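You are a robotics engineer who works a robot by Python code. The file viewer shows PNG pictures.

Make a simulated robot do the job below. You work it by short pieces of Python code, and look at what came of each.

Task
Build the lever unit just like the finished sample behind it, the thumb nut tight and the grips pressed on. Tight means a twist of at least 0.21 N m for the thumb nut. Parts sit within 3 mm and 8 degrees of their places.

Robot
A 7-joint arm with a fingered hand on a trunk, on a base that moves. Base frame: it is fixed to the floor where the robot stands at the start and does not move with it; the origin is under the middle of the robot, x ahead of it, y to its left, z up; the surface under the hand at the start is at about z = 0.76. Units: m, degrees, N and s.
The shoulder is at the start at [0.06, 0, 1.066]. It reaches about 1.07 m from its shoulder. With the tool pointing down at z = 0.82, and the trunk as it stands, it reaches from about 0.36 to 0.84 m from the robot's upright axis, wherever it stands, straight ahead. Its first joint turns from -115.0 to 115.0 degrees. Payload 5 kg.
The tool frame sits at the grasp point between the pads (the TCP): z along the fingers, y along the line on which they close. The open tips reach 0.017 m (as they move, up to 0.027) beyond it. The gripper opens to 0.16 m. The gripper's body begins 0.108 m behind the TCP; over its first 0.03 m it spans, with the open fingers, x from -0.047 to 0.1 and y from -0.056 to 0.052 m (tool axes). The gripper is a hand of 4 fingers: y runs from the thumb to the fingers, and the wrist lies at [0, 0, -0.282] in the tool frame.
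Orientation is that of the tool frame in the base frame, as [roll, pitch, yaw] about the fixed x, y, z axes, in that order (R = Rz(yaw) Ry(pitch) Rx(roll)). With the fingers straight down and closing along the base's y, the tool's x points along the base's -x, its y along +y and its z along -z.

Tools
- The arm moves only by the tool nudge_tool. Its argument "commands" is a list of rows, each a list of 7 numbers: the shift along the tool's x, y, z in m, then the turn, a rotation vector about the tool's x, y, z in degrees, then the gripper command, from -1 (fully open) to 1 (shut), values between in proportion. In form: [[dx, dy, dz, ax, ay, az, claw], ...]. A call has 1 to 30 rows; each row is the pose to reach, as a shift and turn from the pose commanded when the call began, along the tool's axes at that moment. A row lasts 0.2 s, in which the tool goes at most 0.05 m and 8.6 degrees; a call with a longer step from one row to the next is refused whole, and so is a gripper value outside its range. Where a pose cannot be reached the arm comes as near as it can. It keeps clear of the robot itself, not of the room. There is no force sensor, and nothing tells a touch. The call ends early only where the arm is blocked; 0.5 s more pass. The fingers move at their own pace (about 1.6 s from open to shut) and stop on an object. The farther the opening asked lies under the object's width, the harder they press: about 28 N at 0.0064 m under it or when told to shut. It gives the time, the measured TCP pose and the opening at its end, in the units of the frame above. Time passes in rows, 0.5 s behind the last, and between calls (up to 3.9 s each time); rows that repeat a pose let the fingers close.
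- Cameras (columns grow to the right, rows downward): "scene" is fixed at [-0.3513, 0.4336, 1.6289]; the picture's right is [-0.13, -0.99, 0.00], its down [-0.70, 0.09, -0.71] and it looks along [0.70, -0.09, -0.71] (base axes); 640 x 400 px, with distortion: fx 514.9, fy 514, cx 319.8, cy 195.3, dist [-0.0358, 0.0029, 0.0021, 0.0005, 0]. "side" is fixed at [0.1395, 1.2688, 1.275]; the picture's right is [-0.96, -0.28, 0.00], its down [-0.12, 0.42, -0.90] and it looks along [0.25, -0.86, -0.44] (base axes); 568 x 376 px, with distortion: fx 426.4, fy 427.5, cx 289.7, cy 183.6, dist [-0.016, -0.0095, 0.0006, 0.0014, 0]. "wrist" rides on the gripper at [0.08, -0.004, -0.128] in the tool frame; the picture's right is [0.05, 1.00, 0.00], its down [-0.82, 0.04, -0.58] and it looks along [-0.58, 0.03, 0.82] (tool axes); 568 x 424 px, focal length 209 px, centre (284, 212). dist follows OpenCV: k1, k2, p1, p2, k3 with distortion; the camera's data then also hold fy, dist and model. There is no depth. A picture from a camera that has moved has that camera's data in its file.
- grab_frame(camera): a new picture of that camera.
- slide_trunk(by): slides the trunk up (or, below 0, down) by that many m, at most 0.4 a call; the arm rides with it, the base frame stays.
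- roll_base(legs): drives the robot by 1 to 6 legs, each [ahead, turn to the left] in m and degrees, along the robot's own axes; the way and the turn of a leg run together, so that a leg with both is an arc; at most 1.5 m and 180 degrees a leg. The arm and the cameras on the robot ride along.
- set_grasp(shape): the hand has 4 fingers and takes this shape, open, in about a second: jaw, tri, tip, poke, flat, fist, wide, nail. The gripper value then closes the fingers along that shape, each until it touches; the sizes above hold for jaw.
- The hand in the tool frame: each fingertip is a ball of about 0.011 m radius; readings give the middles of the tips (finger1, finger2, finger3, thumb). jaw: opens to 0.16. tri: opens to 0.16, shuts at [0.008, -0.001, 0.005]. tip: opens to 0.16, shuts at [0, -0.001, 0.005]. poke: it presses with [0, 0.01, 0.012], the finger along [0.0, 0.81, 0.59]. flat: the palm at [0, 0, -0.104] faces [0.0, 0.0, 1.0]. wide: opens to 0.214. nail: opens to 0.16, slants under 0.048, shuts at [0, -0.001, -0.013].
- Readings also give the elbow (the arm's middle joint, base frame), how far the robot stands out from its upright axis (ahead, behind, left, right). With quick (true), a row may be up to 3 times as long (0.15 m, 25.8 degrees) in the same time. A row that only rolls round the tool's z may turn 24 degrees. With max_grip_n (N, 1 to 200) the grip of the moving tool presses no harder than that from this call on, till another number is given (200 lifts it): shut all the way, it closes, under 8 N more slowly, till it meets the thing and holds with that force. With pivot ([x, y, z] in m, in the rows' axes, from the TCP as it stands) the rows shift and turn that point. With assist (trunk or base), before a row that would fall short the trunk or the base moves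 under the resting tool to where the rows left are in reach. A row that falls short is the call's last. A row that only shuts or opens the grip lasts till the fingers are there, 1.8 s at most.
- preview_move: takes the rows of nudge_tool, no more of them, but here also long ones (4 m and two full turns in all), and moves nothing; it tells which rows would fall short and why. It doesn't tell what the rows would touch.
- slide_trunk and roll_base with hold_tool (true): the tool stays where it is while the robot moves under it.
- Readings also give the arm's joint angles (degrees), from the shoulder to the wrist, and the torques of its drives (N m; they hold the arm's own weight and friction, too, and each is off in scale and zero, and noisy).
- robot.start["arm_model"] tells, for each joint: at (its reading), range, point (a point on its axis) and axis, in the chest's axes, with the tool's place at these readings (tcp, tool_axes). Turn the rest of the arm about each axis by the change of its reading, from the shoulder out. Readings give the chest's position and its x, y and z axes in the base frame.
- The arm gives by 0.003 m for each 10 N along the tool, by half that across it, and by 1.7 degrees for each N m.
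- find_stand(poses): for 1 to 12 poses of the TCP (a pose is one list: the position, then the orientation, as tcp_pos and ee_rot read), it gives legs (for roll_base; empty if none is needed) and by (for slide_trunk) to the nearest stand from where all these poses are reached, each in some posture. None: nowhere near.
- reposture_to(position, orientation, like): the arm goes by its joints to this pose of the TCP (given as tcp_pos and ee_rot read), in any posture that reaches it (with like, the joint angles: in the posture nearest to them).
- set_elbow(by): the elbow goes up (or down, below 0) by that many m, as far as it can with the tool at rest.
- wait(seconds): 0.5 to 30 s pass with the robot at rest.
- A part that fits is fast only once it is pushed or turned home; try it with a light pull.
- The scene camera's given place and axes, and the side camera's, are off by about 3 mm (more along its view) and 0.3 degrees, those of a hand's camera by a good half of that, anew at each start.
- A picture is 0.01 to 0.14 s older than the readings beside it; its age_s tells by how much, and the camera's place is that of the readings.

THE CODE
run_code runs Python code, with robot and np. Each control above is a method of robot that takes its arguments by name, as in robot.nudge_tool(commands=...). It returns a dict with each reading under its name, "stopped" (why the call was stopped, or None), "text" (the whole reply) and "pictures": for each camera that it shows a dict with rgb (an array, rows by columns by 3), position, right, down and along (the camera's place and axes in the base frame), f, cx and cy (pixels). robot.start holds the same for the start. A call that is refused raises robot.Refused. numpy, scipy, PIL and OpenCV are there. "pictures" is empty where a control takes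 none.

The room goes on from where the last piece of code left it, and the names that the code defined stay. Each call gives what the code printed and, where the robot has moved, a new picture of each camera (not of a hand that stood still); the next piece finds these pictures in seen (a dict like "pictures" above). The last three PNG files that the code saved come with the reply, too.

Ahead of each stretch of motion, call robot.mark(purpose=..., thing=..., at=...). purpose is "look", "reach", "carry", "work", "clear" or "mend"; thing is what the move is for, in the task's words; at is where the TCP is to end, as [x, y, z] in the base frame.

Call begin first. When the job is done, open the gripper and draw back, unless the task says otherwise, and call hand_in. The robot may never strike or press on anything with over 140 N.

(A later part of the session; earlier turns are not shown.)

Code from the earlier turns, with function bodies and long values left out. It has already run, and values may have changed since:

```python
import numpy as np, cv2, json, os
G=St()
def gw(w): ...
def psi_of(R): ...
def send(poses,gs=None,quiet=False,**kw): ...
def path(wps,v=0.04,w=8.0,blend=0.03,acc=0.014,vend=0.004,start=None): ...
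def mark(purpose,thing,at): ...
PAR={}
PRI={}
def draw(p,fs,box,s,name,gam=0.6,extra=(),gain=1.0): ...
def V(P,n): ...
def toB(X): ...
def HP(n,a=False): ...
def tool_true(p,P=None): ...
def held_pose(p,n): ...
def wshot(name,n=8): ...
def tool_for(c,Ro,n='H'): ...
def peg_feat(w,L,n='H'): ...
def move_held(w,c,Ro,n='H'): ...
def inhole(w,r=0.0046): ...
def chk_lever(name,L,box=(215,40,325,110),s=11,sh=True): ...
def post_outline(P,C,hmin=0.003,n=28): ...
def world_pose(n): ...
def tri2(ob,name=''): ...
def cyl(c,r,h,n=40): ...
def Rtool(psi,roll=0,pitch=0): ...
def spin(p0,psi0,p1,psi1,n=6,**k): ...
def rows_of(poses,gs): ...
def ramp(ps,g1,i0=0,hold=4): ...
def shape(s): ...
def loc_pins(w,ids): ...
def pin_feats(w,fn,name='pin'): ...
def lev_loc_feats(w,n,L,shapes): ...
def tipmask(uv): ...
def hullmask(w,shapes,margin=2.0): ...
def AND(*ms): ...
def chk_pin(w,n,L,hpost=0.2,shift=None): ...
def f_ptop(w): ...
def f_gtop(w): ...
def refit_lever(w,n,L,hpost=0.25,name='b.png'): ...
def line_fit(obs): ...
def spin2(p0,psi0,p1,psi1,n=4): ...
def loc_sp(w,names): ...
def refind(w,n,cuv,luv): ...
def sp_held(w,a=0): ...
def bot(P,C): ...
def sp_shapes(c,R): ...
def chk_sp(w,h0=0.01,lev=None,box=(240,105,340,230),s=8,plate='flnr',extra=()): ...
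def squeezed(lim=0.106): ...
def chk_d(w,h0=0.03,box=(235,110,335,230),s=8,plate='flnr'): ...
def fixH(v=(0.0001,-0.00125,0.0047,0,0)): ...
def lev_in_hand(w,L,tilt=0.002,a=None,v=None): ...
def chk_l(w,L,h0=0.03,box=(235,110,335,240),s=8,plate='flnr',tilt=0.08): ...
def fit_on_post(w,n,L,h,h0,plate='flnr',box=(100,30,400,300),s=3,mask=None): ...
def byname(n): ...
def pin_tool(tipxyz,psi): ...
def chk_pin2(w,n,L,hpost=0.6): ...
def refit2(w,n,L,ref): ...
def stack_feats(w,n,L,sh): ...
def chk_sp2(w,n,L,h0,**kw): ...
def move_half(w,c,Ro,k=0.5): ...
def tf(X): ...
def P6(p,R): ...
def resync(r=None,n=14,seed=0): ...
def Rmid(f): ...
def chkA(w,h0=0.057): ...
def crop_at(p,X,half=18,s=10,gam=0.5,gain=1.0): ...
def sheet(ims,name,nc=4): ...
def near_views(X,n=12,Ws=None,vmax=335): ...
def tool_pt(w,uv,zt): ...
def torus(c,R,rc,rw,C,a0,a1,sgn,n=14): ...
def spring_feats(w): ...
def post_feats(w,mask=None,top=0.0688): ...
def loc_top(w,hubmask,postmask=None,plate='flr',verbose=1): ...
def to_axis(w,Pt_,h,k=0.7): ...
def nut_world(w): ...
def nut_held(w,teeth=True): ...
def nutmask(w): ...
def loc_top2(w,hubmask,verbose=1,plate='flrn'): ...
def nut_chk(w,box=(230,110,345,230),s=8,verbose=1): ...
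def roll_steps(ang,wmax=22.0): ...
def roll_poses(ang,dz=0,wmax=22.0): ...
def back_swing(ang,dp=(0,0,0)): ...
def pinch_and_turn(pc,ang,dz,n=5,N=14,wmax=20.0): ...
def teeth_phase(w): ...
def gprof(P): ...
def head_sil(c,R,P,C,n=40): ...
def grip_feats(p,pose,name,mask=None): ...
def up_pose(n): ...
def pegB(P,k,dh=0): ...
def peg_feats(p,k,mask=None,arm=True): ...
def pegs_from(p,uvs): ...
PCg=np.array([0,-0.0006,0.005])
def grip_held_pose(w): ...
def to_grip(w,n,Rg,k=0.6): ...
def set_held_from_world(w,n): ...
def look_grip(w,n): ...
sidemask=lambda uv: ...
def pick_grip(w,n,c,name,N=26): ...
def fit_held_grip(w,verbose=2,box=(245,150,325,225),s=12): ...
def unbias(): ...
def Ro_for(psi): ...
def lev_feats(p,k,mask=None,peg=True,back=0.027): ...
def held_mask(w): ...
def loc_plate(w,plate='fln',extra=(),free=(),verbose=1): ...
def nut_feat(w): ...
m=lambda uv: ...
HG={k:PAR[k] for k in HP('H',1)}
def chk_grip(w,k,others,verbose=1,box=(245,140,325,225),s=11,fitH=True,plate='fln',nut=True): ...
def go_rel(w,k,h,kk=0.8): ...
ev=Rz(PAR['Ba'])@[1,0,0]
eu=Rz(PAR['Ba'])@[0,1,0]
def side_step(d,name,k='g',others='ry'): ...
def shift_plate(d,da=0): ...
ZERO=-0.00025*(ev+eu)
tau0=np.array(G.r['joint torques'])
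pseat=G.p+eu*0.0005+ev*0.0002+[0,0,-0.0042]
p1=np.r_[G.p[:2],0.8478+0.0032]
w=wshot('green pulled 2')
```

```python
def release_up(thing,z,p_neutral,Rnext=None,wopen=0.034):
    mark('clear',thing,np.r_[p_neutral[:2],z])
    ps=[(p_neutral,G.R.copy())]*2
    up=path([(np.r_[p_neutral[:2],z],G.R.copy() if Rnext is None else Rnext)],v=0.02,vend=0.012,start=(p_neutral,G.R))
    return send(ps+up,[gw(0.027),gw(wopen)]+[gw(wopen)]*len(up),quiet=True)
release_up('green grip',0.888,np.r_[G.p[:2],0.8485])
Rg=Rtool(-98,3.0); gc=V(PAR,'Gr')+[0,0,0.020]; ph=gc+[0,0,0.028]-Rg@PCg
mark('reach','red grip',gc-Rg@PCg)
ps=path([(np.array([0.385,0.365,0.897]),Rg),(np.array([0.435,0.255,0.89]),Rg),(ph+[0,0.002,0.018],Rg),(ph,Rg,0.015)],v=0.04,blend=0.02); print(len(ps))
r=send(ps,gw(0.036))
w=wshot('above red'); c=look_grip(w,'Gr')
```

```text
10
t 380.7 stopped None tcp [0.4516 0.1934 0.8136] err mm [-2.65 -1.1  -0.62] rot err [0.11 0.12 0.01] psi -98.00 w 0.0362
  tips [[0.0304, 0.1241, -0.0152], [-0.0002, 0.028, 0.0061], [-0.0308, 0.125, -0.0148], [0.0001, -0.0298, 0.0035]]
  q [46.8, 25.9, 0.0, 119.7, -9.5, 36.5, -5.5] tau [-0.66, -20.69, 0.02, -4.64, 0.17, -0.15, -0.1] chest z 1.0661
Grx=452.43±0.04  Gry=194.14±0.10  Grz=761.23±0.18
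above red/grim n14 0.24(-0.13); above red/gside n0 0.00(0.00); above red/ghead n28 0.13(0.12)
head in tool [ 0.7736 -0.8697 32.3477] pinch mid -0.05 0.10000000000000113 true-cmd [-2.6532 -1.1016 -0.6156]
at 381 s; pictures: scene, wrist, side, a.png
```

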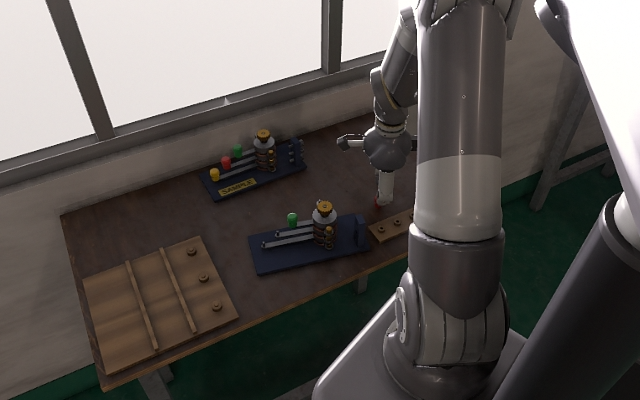

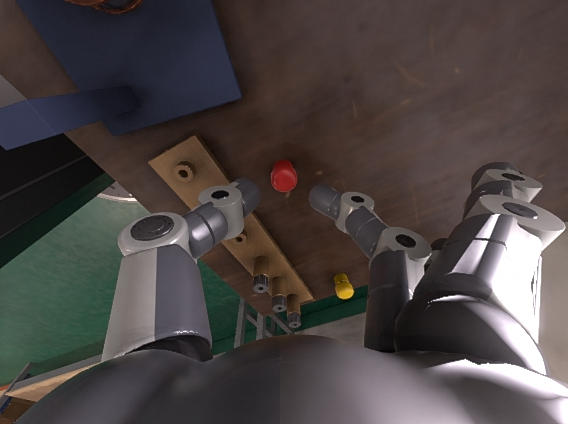

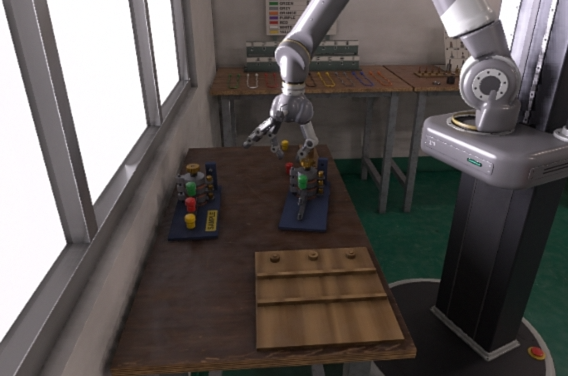

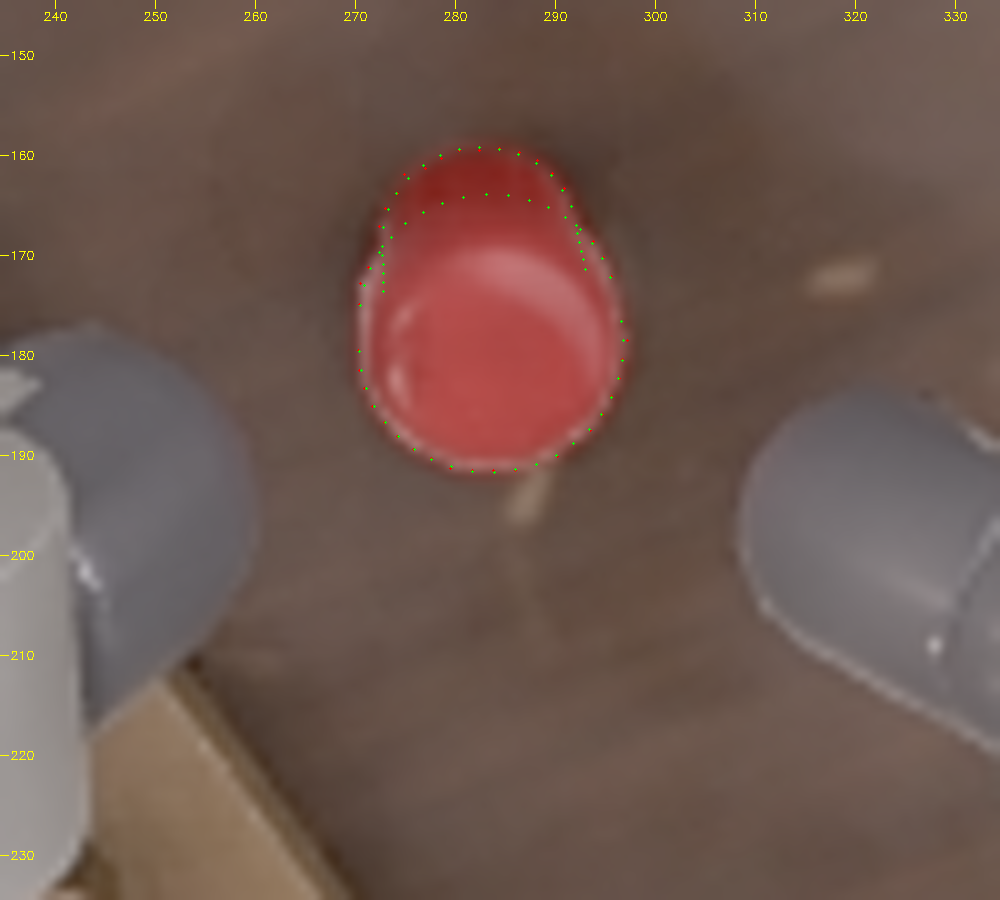

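```python
pc=to_grip(w,'Gr',Rg); mark('reach','red grip',pc)
r=send(path([(pc,Rg)],v=0.015,vend=0.003),gw(0.033))
w=wshot('at red'); c=look_grip(w,'Gr')
```

```text
t 381.7 stopped None tcp [0.455  0.1941 0.7876] err mm [ 0.67 -0.62  0.98] rot err [ 0.09 -0.01 -0.04] psi -98.05 w 0.0311
  tips [[0.0304, 0.1241, -0.0152], [0.0003, 0.0256, 0.0067], [-0.0298, 0.1241, -0.015], [0.0002, -0.0284, 0.0043]]
  q [46.7, 29.3, -0.1, 119.5, -8.4, 32.7, -4.5] tau [0.55, -21.72, 0.26, -4.17, 0.18, -0.17, -0.12] chest z 1.0661
Grx=453.29±0.04  Gry=194.97±0.11  Grz=761.49±0.17
at red/grim n14 0.26(-0.26); at red/gside n0 0.00(0.00); at red/ghead n28 0.15(0.15)
head in tool [ 0.5719 -2.1553  6.0108] pinch mid 0.25 -0.4000000000000002 true-cmd [ 0.6671 -0.6152  0.9797]
at 382 s; pictures: scene, wrist, side, a.png
```

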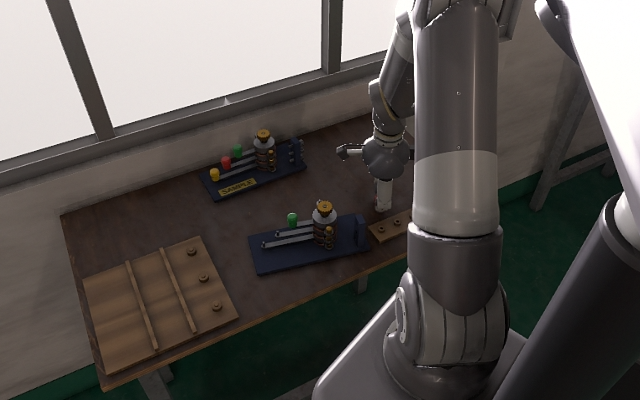

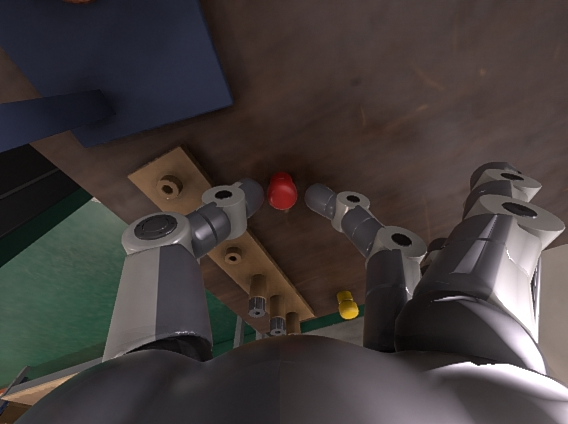

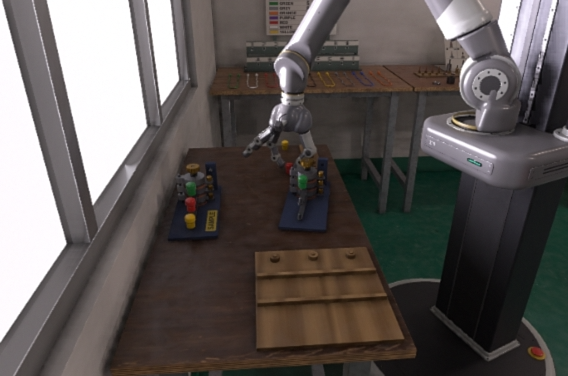

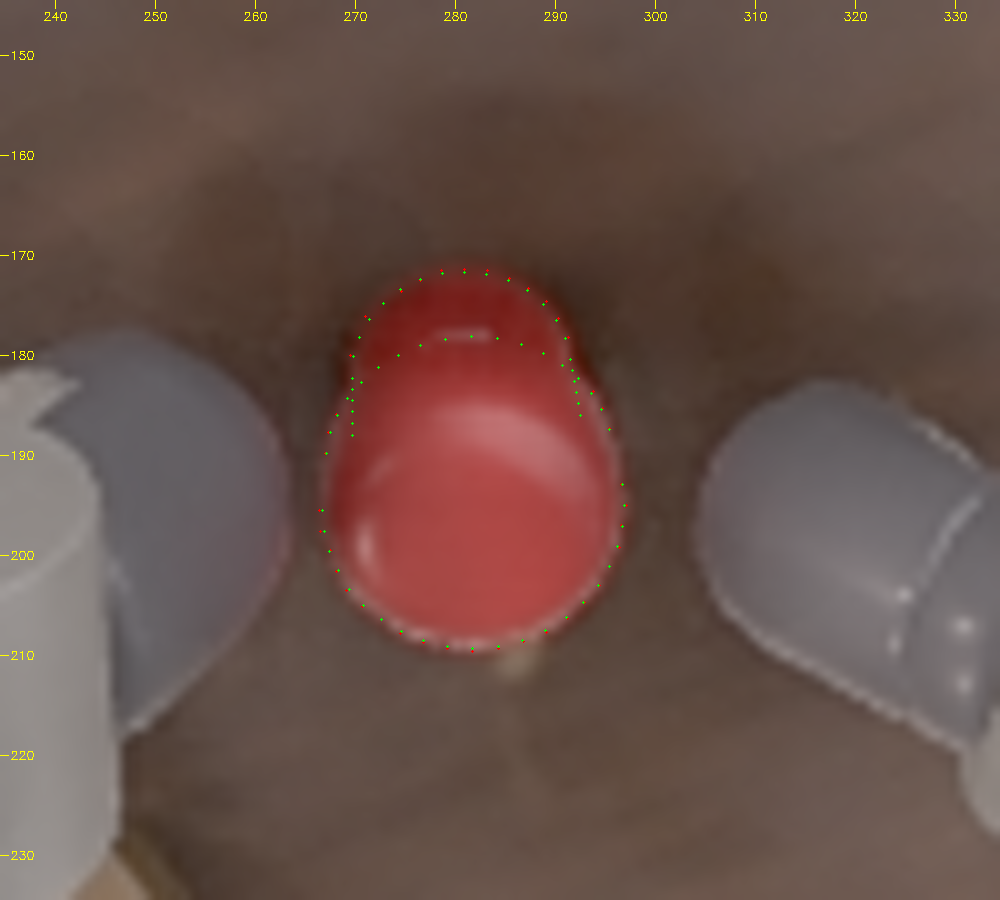

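```python
c0,s0=pick_grip(w,'Gr',c,'red'); print(c0*1e3,np.degrees(s0))
w=wshot('grip red'); tp,Rt=tool_true(w)
zb=(Rt.T@(V(PAR,'Gr')-tp))[2]; PAR['Hz']=zb; PRI['Hz']=(zb,0.0004); print('zb',zb)
fs=fit_held_grip(w); unbias(); c_,R_=held_pose(w,'H')(PAR); print('tilt world',np.degrees(R_[:2,2]))
```

```text
t 383.6 stopped None tcp [0.4537 0.1949 0.7863] err mm [ 0.58 -0.4   0.47] rot err [ 0.04 -0.05 -0.01] psi -98.02 w 0.0162
  tips [[0.0303, 0.1014, 0.0019], [0.0011, 0.0164, 0.006], [-0.0296, 0.1, 0.0018], [-0.0008, -0.0198, 0.0026]]
  q [46.6, 29.3, -0.1, 119.8, -8.3, 32.3, -4.3] tau [-0.07, -21.26, -0.44, -4.41, 0.09, -0.08, -0.08] chest z 1.0661
[ 0.5393 -3.1996 25.9835] [-2.9931 -0.0936]
zb 0.0247759506248835
Hx=-0.54±0.16  Hy=-1.91±0.07  Hz=24.31±0.36  Hp=-79.59±5.82  Hq=50.03±9.30
grip red/hrim n14 0.06(-0.02); grip red/hside n2 0.65(-0.35); grip red/hhead n17 0.17(0.07)
tilt world [ 1.1474 -2.0658]
at 384 s; pictures: scene, wrist, side, a.png
```

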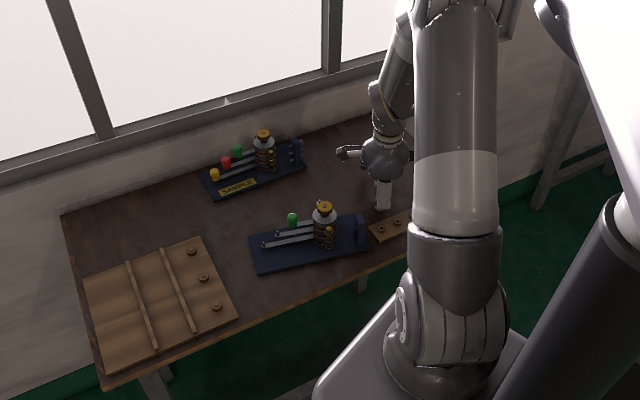

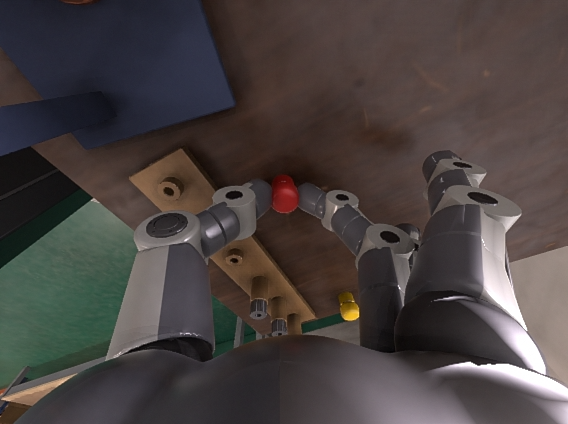

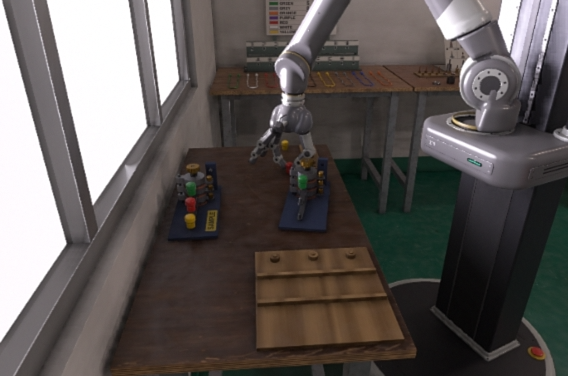

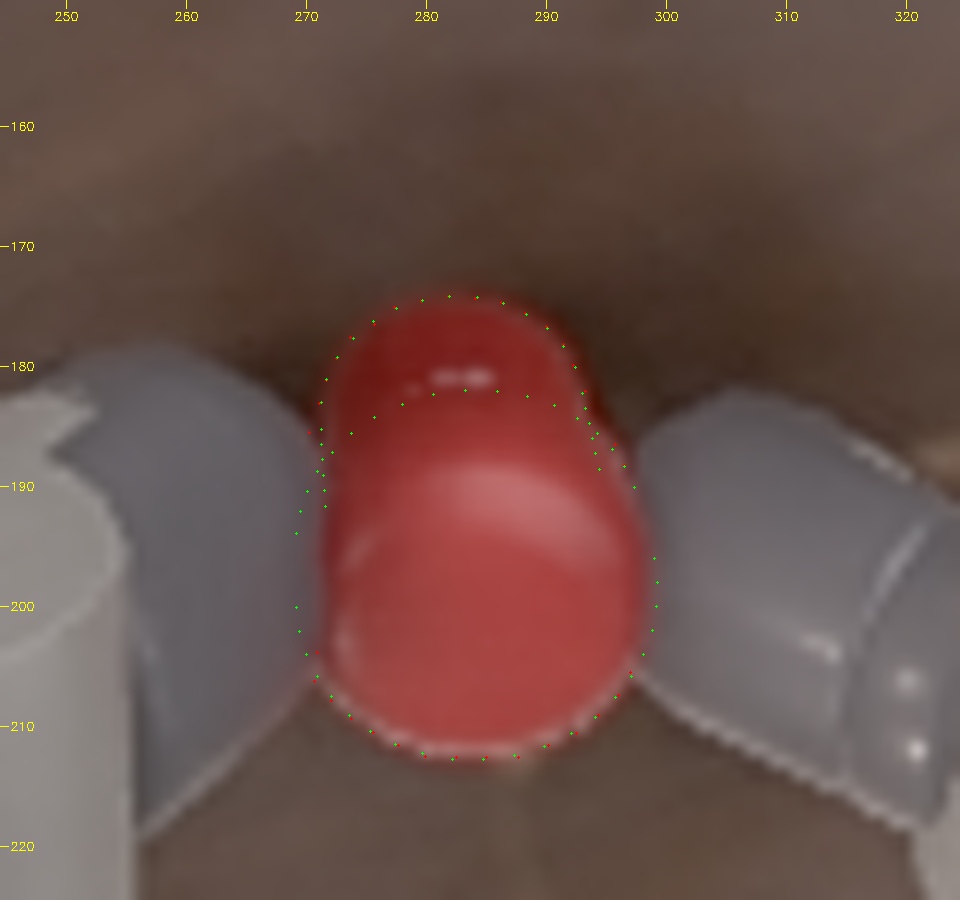

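```python
PAR['Hp']=np.radians(-3.4); PAR['Hq']=np.radians(0.3); PAR['Hz']=0.0243
HG={k:PAR[k] for k in HP('H',1)}
PAR['Prv']=0.00505; PAR['Pyv']=0.0031
Rog=Ro_for(-90)
pt,Rt=tool_for(pegB(PAR,'r',0.011+0.005),Rog); print(pt,psi_of(Rt))
mark('carry','red grip',pt-[0,0,0.016])
wps=[(G.p+[0,0,0.03],G.R.copy(),0.02),(np.array([0.452,0.26,0.875]),Rtool(-96,3)),(np.array([0.425,0.40,0.89]),Rtool(-92,3)),(pt+[0.004,0.004,0.034],Rt),(pt,Rt,0.012)]
ps=path(wps,v=0.04,blend=0.015); print(len(ps))
for p_,R_ in ps: print((toB(p_)*1e3).round(1),round(psi_of(R_),1))
r=send(ps)
w=wshot('red at peg'); g=chk_grip(w,'r','y',nut=False)
draw(w,g,(180,40,400,300),4,'b.png')
```

```text
[0.3587 0.4323 0.8428] -90.00000000000001
14
[  64.  -147.9   27.5] -98.0
[  64.4 -144.5   45.7] -97.9
[  66.7 -127.2   64.7] -97.4
[  70.2 -100.5   89.3] -96.5
[ 71.8 -67.9 106.4] -95.6
[ 70.2 -30.4 110.3] -94.5
[ 68.6   7.1 114.3] -93.5
[ 67.   44.6 118.2] -92.4
[ 47.   74.3 115.2] -91.3
[ 24.3  92.5 109.9] -90.5
[ 12.1 101.4 102.9] -90.1
[  8.3 102.5  92.6] -90.0
[  6.8 101.4  81.5] -90.0
[  5.6 100.5  72.6] -90.0
t 386.8 stopped None tcp [0.3579 0.4317 0.8438] err mm [-0.73 -0.66  0.93] rot err [ 0.24  0.42 -0.1 ] psi -90.11 w 0.0162
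  tips [[0.0306, 0.0971, 0.0043], [0.0011, 0.0164, 0.006], [-0.0296, 0.0942, 0.0051], [-0.0008, -0.0198, 0.0026]]
  q [20.0, 17.8, 7.3, 126.8, -16.9, 38.3, 25.5] tau [0.42, -18.1, 0.08, -4.83, 0.14, -0.12, -0.15] chest z 1.0661
Hx=-0.03±0.16  Hy=-1.86±0.07  Hz=23.88±0.35  Hp=-73.88±5.79  Hq=55.44±9.11
red at peg_dx=1.33±0.10  red at peg_dy=-0.07±0.13  red at peg_dz=0.54±0.37  red at peg_rx=0.16±1.18  red at peg_ry=-0.15±1.17  red at peg_rz=-0.63±1.15
red at peg/plf n13 0.29(0.27); red at peg/pll n16 0.70(-0.70); red at peg/pln n10 0.19(0.07); red at peg/army n16 0.15(-0.15); red at peg/endy n12 0.09(-0.05); red at peg/topy n13 0.10(-0.07); red at peg/sidey n8 0.47(-0.08)
true-cmd [ 0.5928 -0.732   1.4653]
grip bottom [ 5.48 99.74 50.08] rel peg foot [ 0.43 -0.18 17.88] tilt [ 0.8 -2.2]
at 387 s; pictures: scene, wrist, side, a.png, b.png
```

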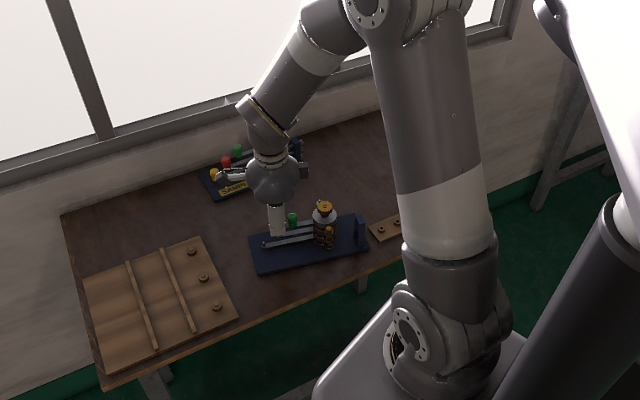

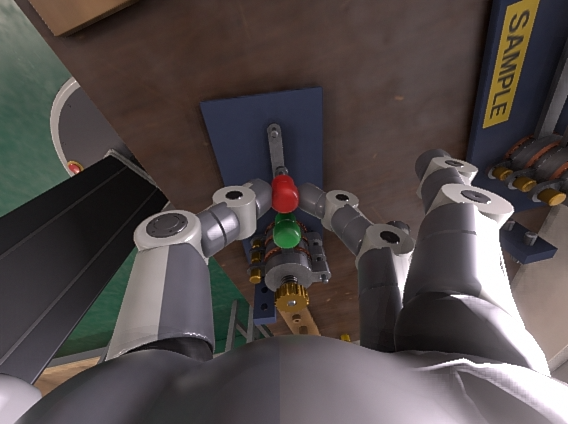

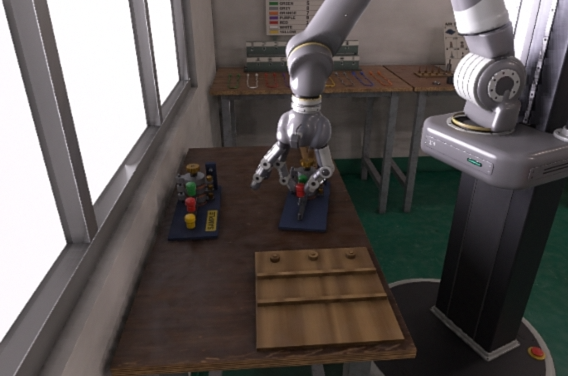

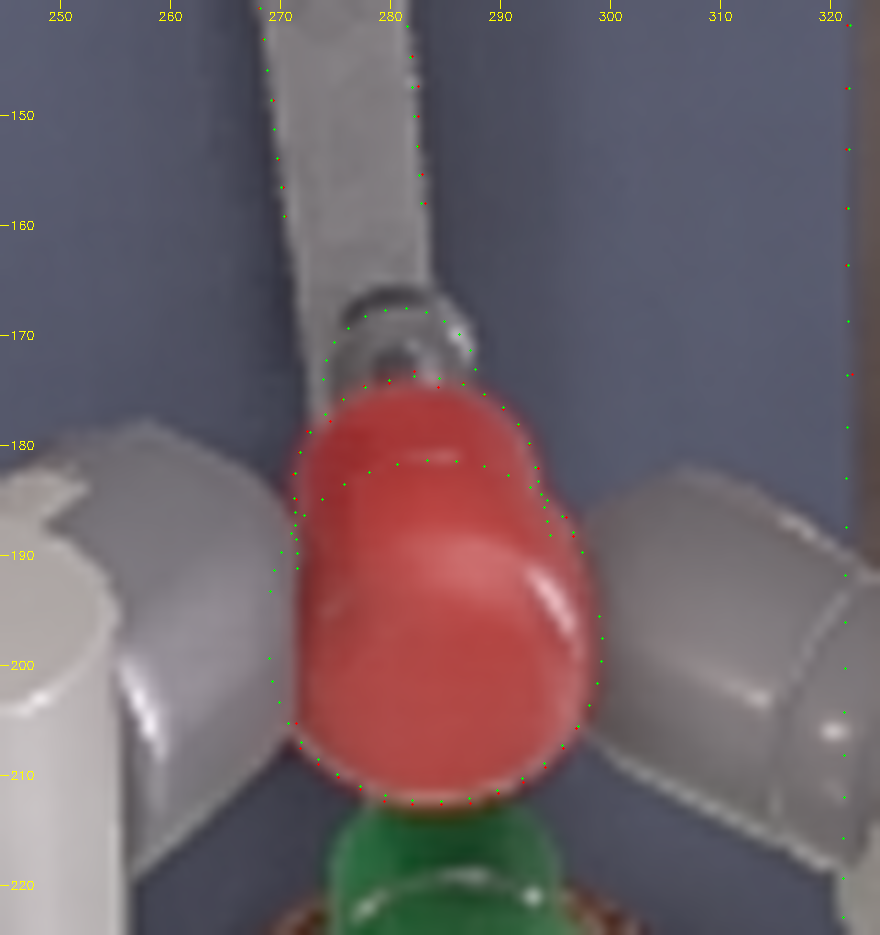

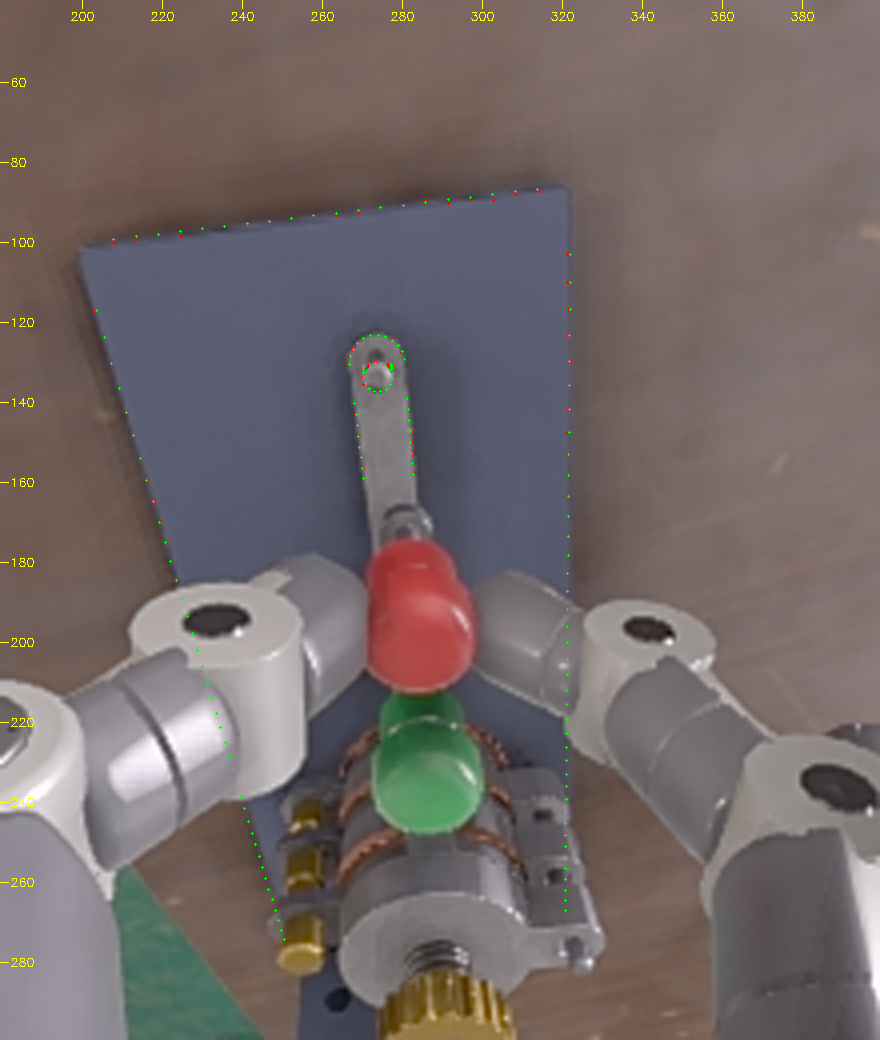

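```python
p1=go_rel(w,'r',0.0055,0.9)+ZERO
pm=np.r_[p1[:2],G.p[2]-0.004]
r=send(path([(pm,G.R.copy(),0.003),(p1,G.R.copy(),0.0025)],v=0.003,vend=0.002,blend=0))
tau0=np.array(G.r['joint torques'])
w=wshot('red half on'); g=chk_grip(w,'r','y',nut=False)
```

```text
t 388.0 stopped None tcp [0.3582 0.4317 0.8305] err mm [ 0.15 -0.48  0.05] rot err [ 0.26  0.26 -0.03] psi -90.04 w 0.0162
  tips [[0.0306, 0.0971, 0.0043], [0.0011, 0.0164, 0.006], [-0.0296, 0.0942, 0.0051], [-0.0008, -0.0198, 0.0026]]
  q [19.6, 19.5, 6.9, 127.2, -16.8, 36.0, 26.6] tau [-0.33, -17.51, 0.36, -4.52, 0.03, -0.12, -0.07] chest z 1.0661
Hx=0.04±0.18  Hy=-1.81±0.07  Hz=23.87±0.34  Hp=-71.34±5.75  Hq=57.58±9.80
red half on_dx=0.70±0.09  red half on_dy=0.37±0.12  red half on_dz=0.64±0.36  red half on_rx=0.27±1.18  red half on_ry=-0.08±1.17  red half on_rz=-0.55±1.14
red half on/plf n12 0.50(0.34); red half on/pll n18 0.71(-0.71); red half on/pln n9 0.13(0.02); red half on/army n16 0.16(-0.09); red half on/endy n12 0.16(-0.05); red half on/topy n14 0.23(0.08); red half on/sidey n6 0.84(0.14)
true-cmd [ 0.8461 -0.105   0.6865]
grip bottom [  5.31 100.29  36.94] rel peg foot [0.26 0.37 4.74] tilt [ 0.5 -2.3]
at 388 s; pictures: scene, wrist, side, a.png
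```

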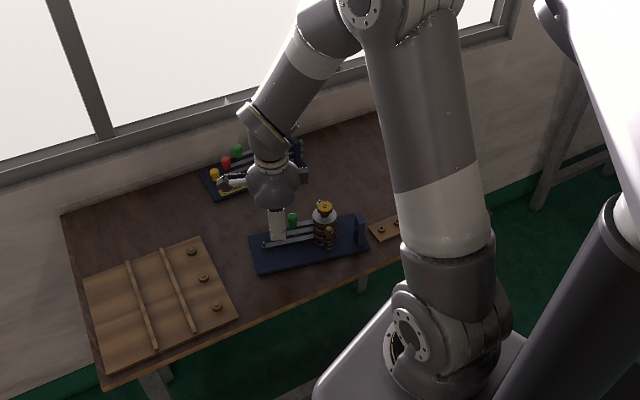

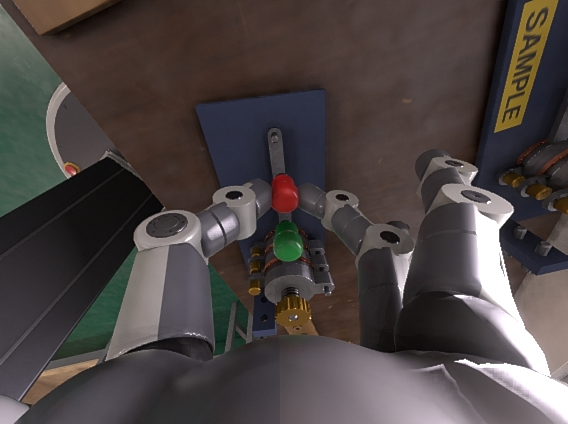

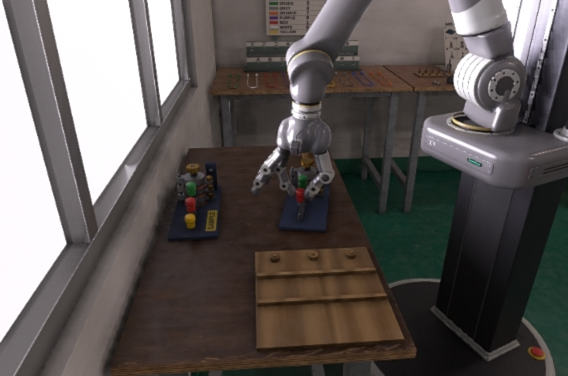

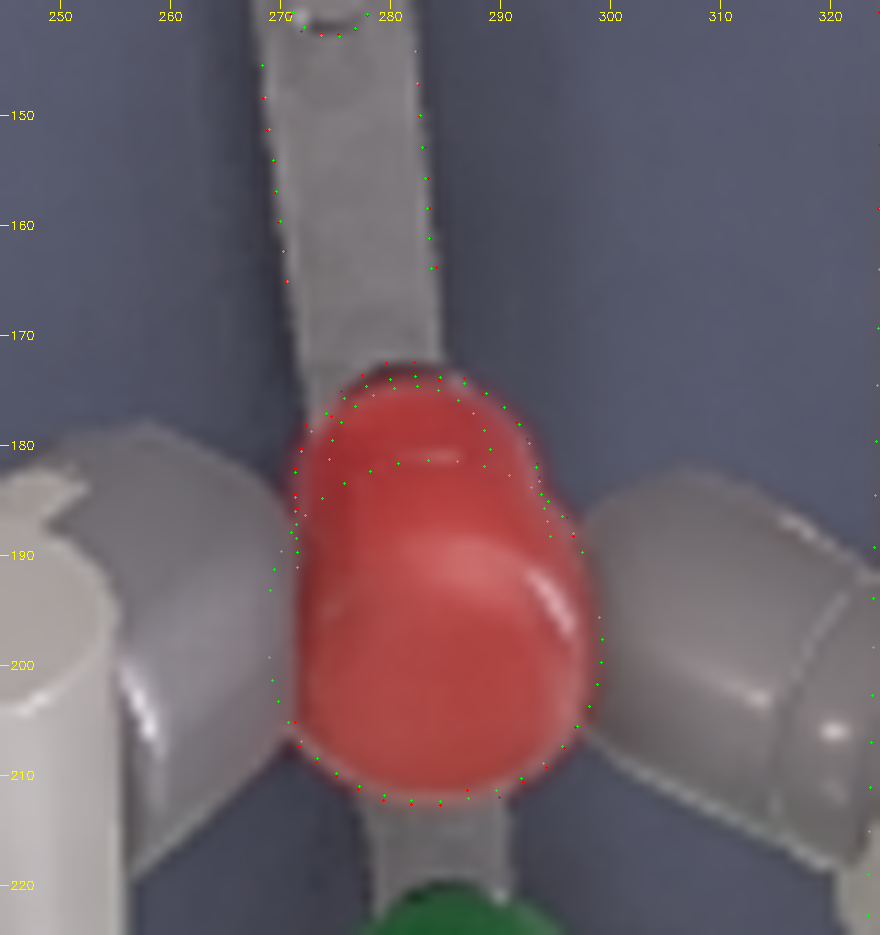

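```python
pseat=G.p-eu*0.0002-ev*0.0002+[0,0,-0.0043]
mark('work','red grip',pseat)
r=send(path([(pseat,G.R.copy()),(pseat+[0,0,-0.0125],G.R.copy())],v=0.003,vend=0.0015,blend=0))
print('dtau',np.array(G.r['joint torques'])-tau0)
w=wshot('red pressed'); HG['Hz']=0.023; g=chk_grip(w,'r','y',nut=False); zpress=G.mp[2]
```

```text
t 389.5 stopped None tcp [0.3577 0.4322 0.8243] err mm [-0.24  0.26 10.69] rot err [-0.02 -0.26 -0.07] psi -90.07 w 0.0172
  tips [[0.0306, 0.0971, 0.0043], [0.0011, 0.0164, 0.006], [-0.0296, 0.0942, 0.0051], [-0.0008, -0.0198, 0.0026]]
  q [18.6, 20.3, 6.2, 127.3, -17.4, 34.6, 28.2] tau [0.04, -7.39, 0.1, 0.04, 0.02, -0.59, -0.08] chest z 1.0661
dtau [ 0.37 10.12 -0.26  4.56 -0.01 -0.47 -0.01]
Hx=-0.81±0.17  Hy=-1.17±0.08  Hz=22.83±0.36  Hp=-55.01±5.72  Hq=38.93±9.36
red pressed_dx=0.74±0.08  red pressed_dy=0.02±0.12  red pressed_dz=0.39±0.35  red pressed_rx=0.18±1.18  red pressed_ry=-0.04±1.17  red pressed_rz=-0.59±1.15
red pressed/plf n11 0.48(0.02); red pressed/pll n16 0.53(-0.53); red pressed/pln n8 0.25(0.00); red pressed/army n16 0.14(-0.03); red pressed/endy n12 0.15(-0.12); red pressed/topy n14 0.21(0.21); red pressed/sidey n7 0.49(0.22)
true-cmd [ 0.5024  0.2744 11.0792]
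grip bottom [ 5.46 99.45 31.61] rel peg foot [ 0.41 -0.47 -0.59] tilt [-0.7 -0.8]
at 390 s; pictures: scene, wrist, side, a.png
```

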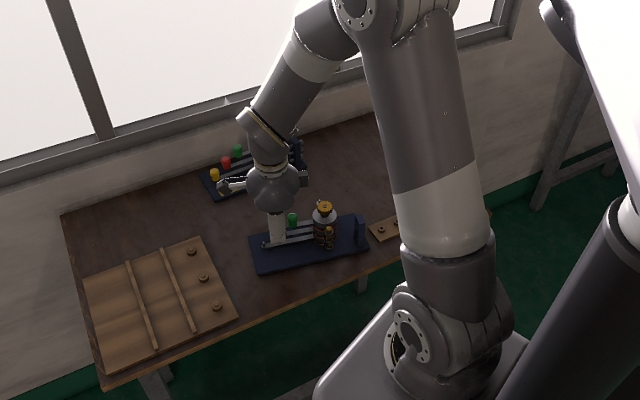

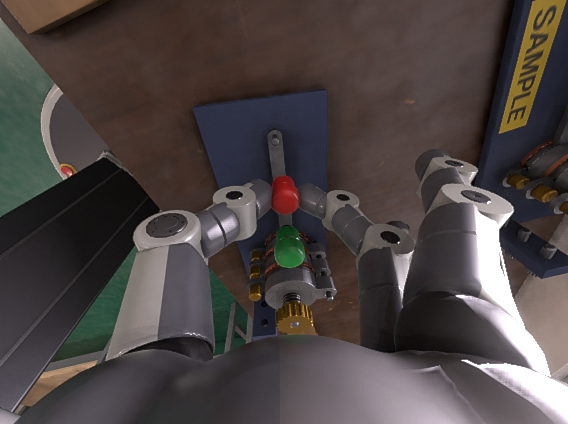

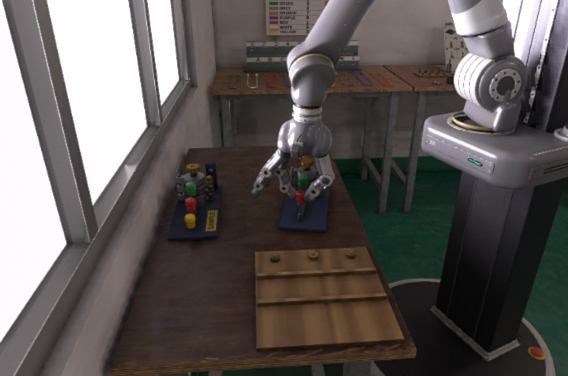

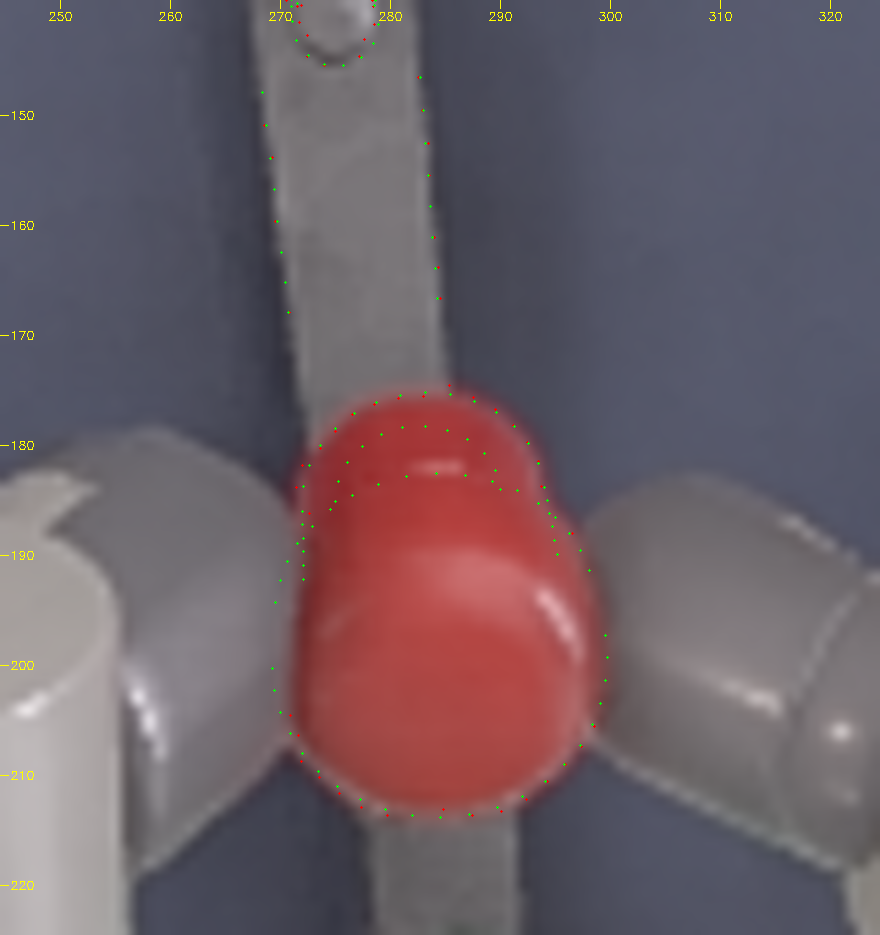

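```python
p1=np.r_[G.p[:2],zpress+0.0042]
r=send(path([(p1,G.R.copy())],v=0.004,vend=0.001))
print('dtau',np.array(G.r['joint torques'])-tau0)
w=wshot('red pulled'); HG['Hz']=0.0238; g=chk_grip(w,'r','y',nut=False)
```

```text
t 390.8 stopped None tcp [0.3577 0.432  0.8299] err mm [-0.16  0.09  1.35] rot err [-0.1  -0.   -0.06] psi -90.05 w 0.0167
  tips [[0.0306, 0.0971, 0.0043], [0.0011, 0.0164, 0.006], [-0.0296, 0.0942, 0.0051], [0.0007, -0.0205, 0.0032]]
  q [18.7, 19.6, 6.3, 127.2, -17.4, 35.8, 27.5] tau [0.37, -17.79, 0.7, -4.82, -0.01, -0.04, -0.08] chest z 1.0661
dtau [ 0.7  -0.28  0.34 -0.3  -0.04  0.08 -0.01]
Hx=0.04±0.17  Hy=-1.88±0.07  Hz=23.51±0.35  Hp=-62.02±5.56  Hq=47.96±9.29
red pulled_dx=1.21±0.08  red pulled_dy=-0.01±0.12  red pulled_dz=0.29±0.36  red pulled_rx=0.21±1.18  red pulled_ry=-0.23±1.17  red pulled_rz=-0.65±1.14
red pulled/plf n12 0.35(0.35); red pulled/pll n15 0.69(-0.69); red pulled/pln n9 0.16(0.15); red pulled/army n16 0.11(-0.07); red pulled/endy n12 0.09(-0.09); red pulled/topy n14 0.15(0.12); red pulled/sidey n8 0.42(-0.11)
true-cmd [1.0504 0.0788 1.6436]
grip bottom [  5.34 100.1   36.34] rel peg foot [0.29 0.18 4.14] tilt [-0.2 -1.3]
at 391 s; pictures: scene, wrist, side, a.png
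```

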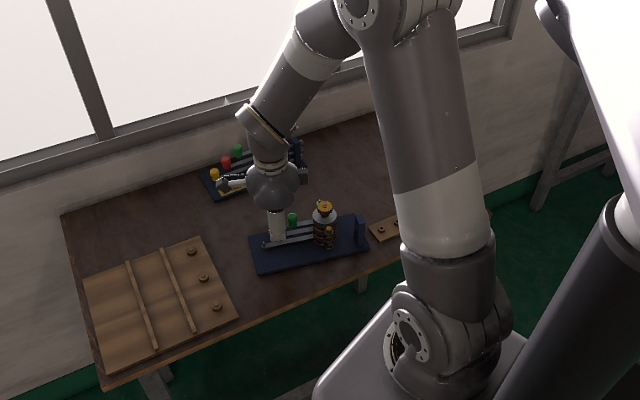

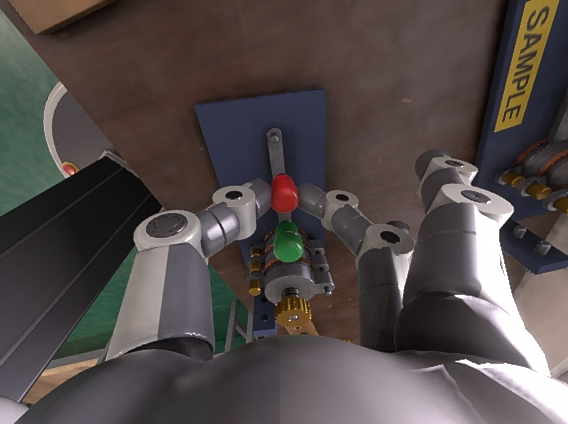

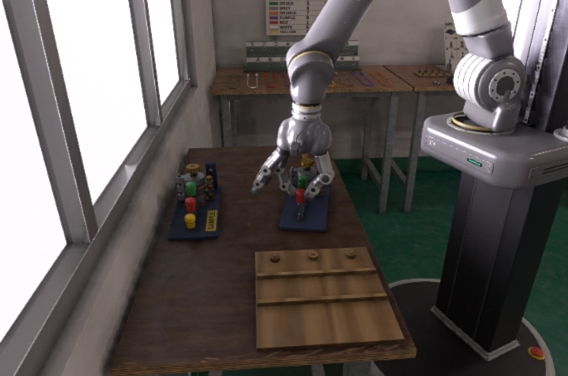

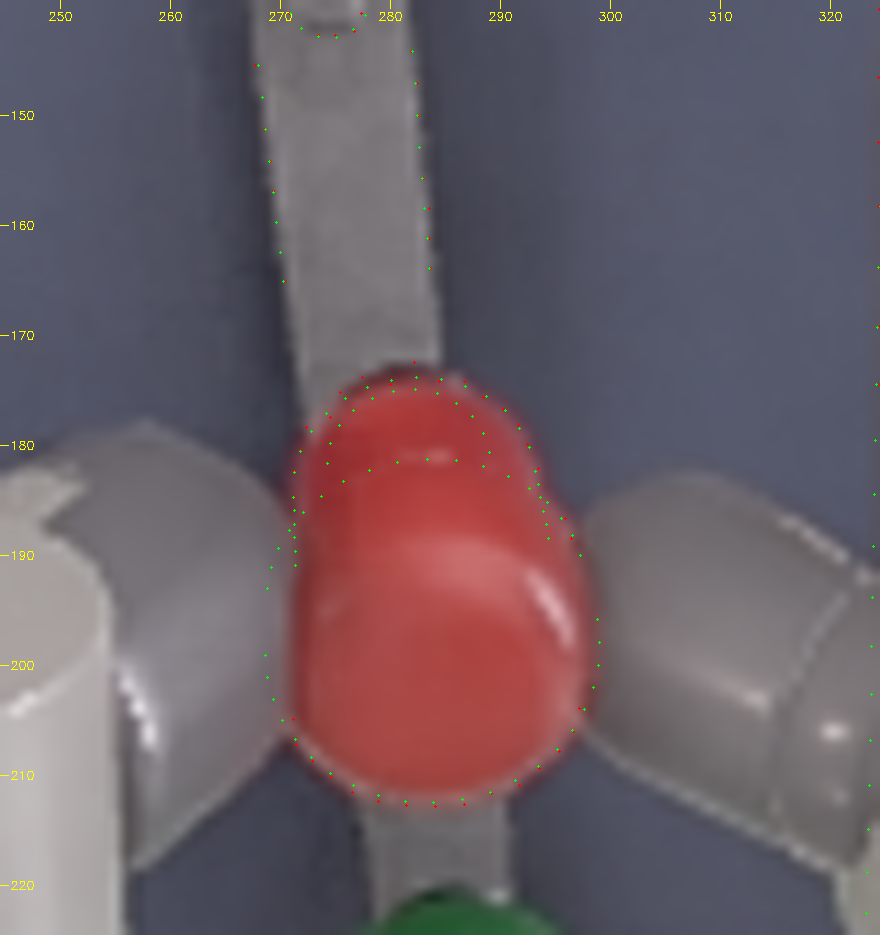

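```python
p1=G.p+[0,0,0.009]
mark('mend','red grip',p1)
r=send(path([(p1,G.R.copy())],v=0.005,vend=0.002),1,max_grip_n=28)
w=wshot('red clear'); HG['Hz']=0.0238; g=chk_grip(w,'r','y',nut=False,verbose=0)
c,R=held_pose(w,'H')(PAR); d=toB(c)-toB(pegB(PAR,'r'))
ZR=0.0003*ev+0.0001*eu
p1=go_rel(w,'r',0.005,0.8)+ZR*0.8; print((p1-G.p)*1e3)
if d[2]>0.0112 and np.abs(d[:2]).max()<0.0015:
    r=send([(np.r_[p1[:2],G.p[2]],G.R.copy())]+path([(p1,G.R.copy())],v=0.0025,vend=0.002,start=(np.r_[p1[:2],G.p[2]],G.R)))
    tau0=np.array(G.r['joint torques'])
    w=wshot('red half on 2'); g=chk_grip(w,'r','y',nut=False)
```

```text
t 391.4 stopped None tcp [0.3588 0.4317 0.839 ] err mm [ 0.86 -0.28  1.44] rot err [-0.22  0.   -0.01] psi -90.00 w 0.0169
  tips [[0.0308, 0.094, 0.0034], [0.0011, 0.0164, 0.006], [-0.0296, 0.0942, 0.0051], [-0.0013, -0.0195, 0.0031]]
  q [18.9, 18.5, 6.5, 127.1, -17.3, 37.2, 26.6] tau [-0.5, -16.81, 0.56, -5.31, -0.03, -0.03, -0.14] chest z 1.0661
grip bottom [ 5.38 99.49 45.39] rel peg foot [ 0.33 -0.43 13.19] tilt [ 0.2 -1.2]
[-0.0866  0.4118 -8.1931]
t 392.7 stopped None tcp [0.3579 0.4324 0.829 ] err mm [ 0.1   0.11 -0.36] rot err [-0.14  0.07 -0.07] psi -90.06 w 0.017
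  tips [[0.0308, 0.094, 0.0034], [0.0011, 0.0164, 0.006], [-0.0296, 0.0942, 0.0051], [-0.0013, -0.0195, 0.0031]]
  q [18.7, 19.6, 6.2, 127.2, -17.3, 35.8, 27.3] tau [-0.14, -18.13, -0.15, -4.38, -0.07, -0.14, -0.02] chest z 1.0661
Hx=0.01±0.16  Hy=-1.75±0.07  Hz=23.44±0.34  Hp=-68.96±5.59  Hq=52.20±8.98
red half on 2_dx=0.96±0.08  red half on 2_dy=-0.54±0.13  red half on 2_dz=0.89±0.38  red half on 2_rx=0.25±1.18  red half on 2_ry=-0.09±1.18  red half on 2_rz=-0.79±1.14
red half on 2/plf n11 0.63(0.47); red half on 2/pll n17 0.60(-0.60); red half on 2/pln n9 0.23(-0.04); red half on 2/army n16 0.15(-0.14); red half on 2/endy n12 0.10(-0.09); red half on 2/topy n14 0.19(0.14); red half on 2/sidey n7 0.72(-0.23)
true-cmd [ 1.0559 -0.4368  0.5343]
grip bottom [ 5.33 99.95 36.11] rel peg foot [0.28 0.03 3.91] tilt [ 0.3 -1.6]
at 393 s; pictures: scene, wrist, side, a.png
```

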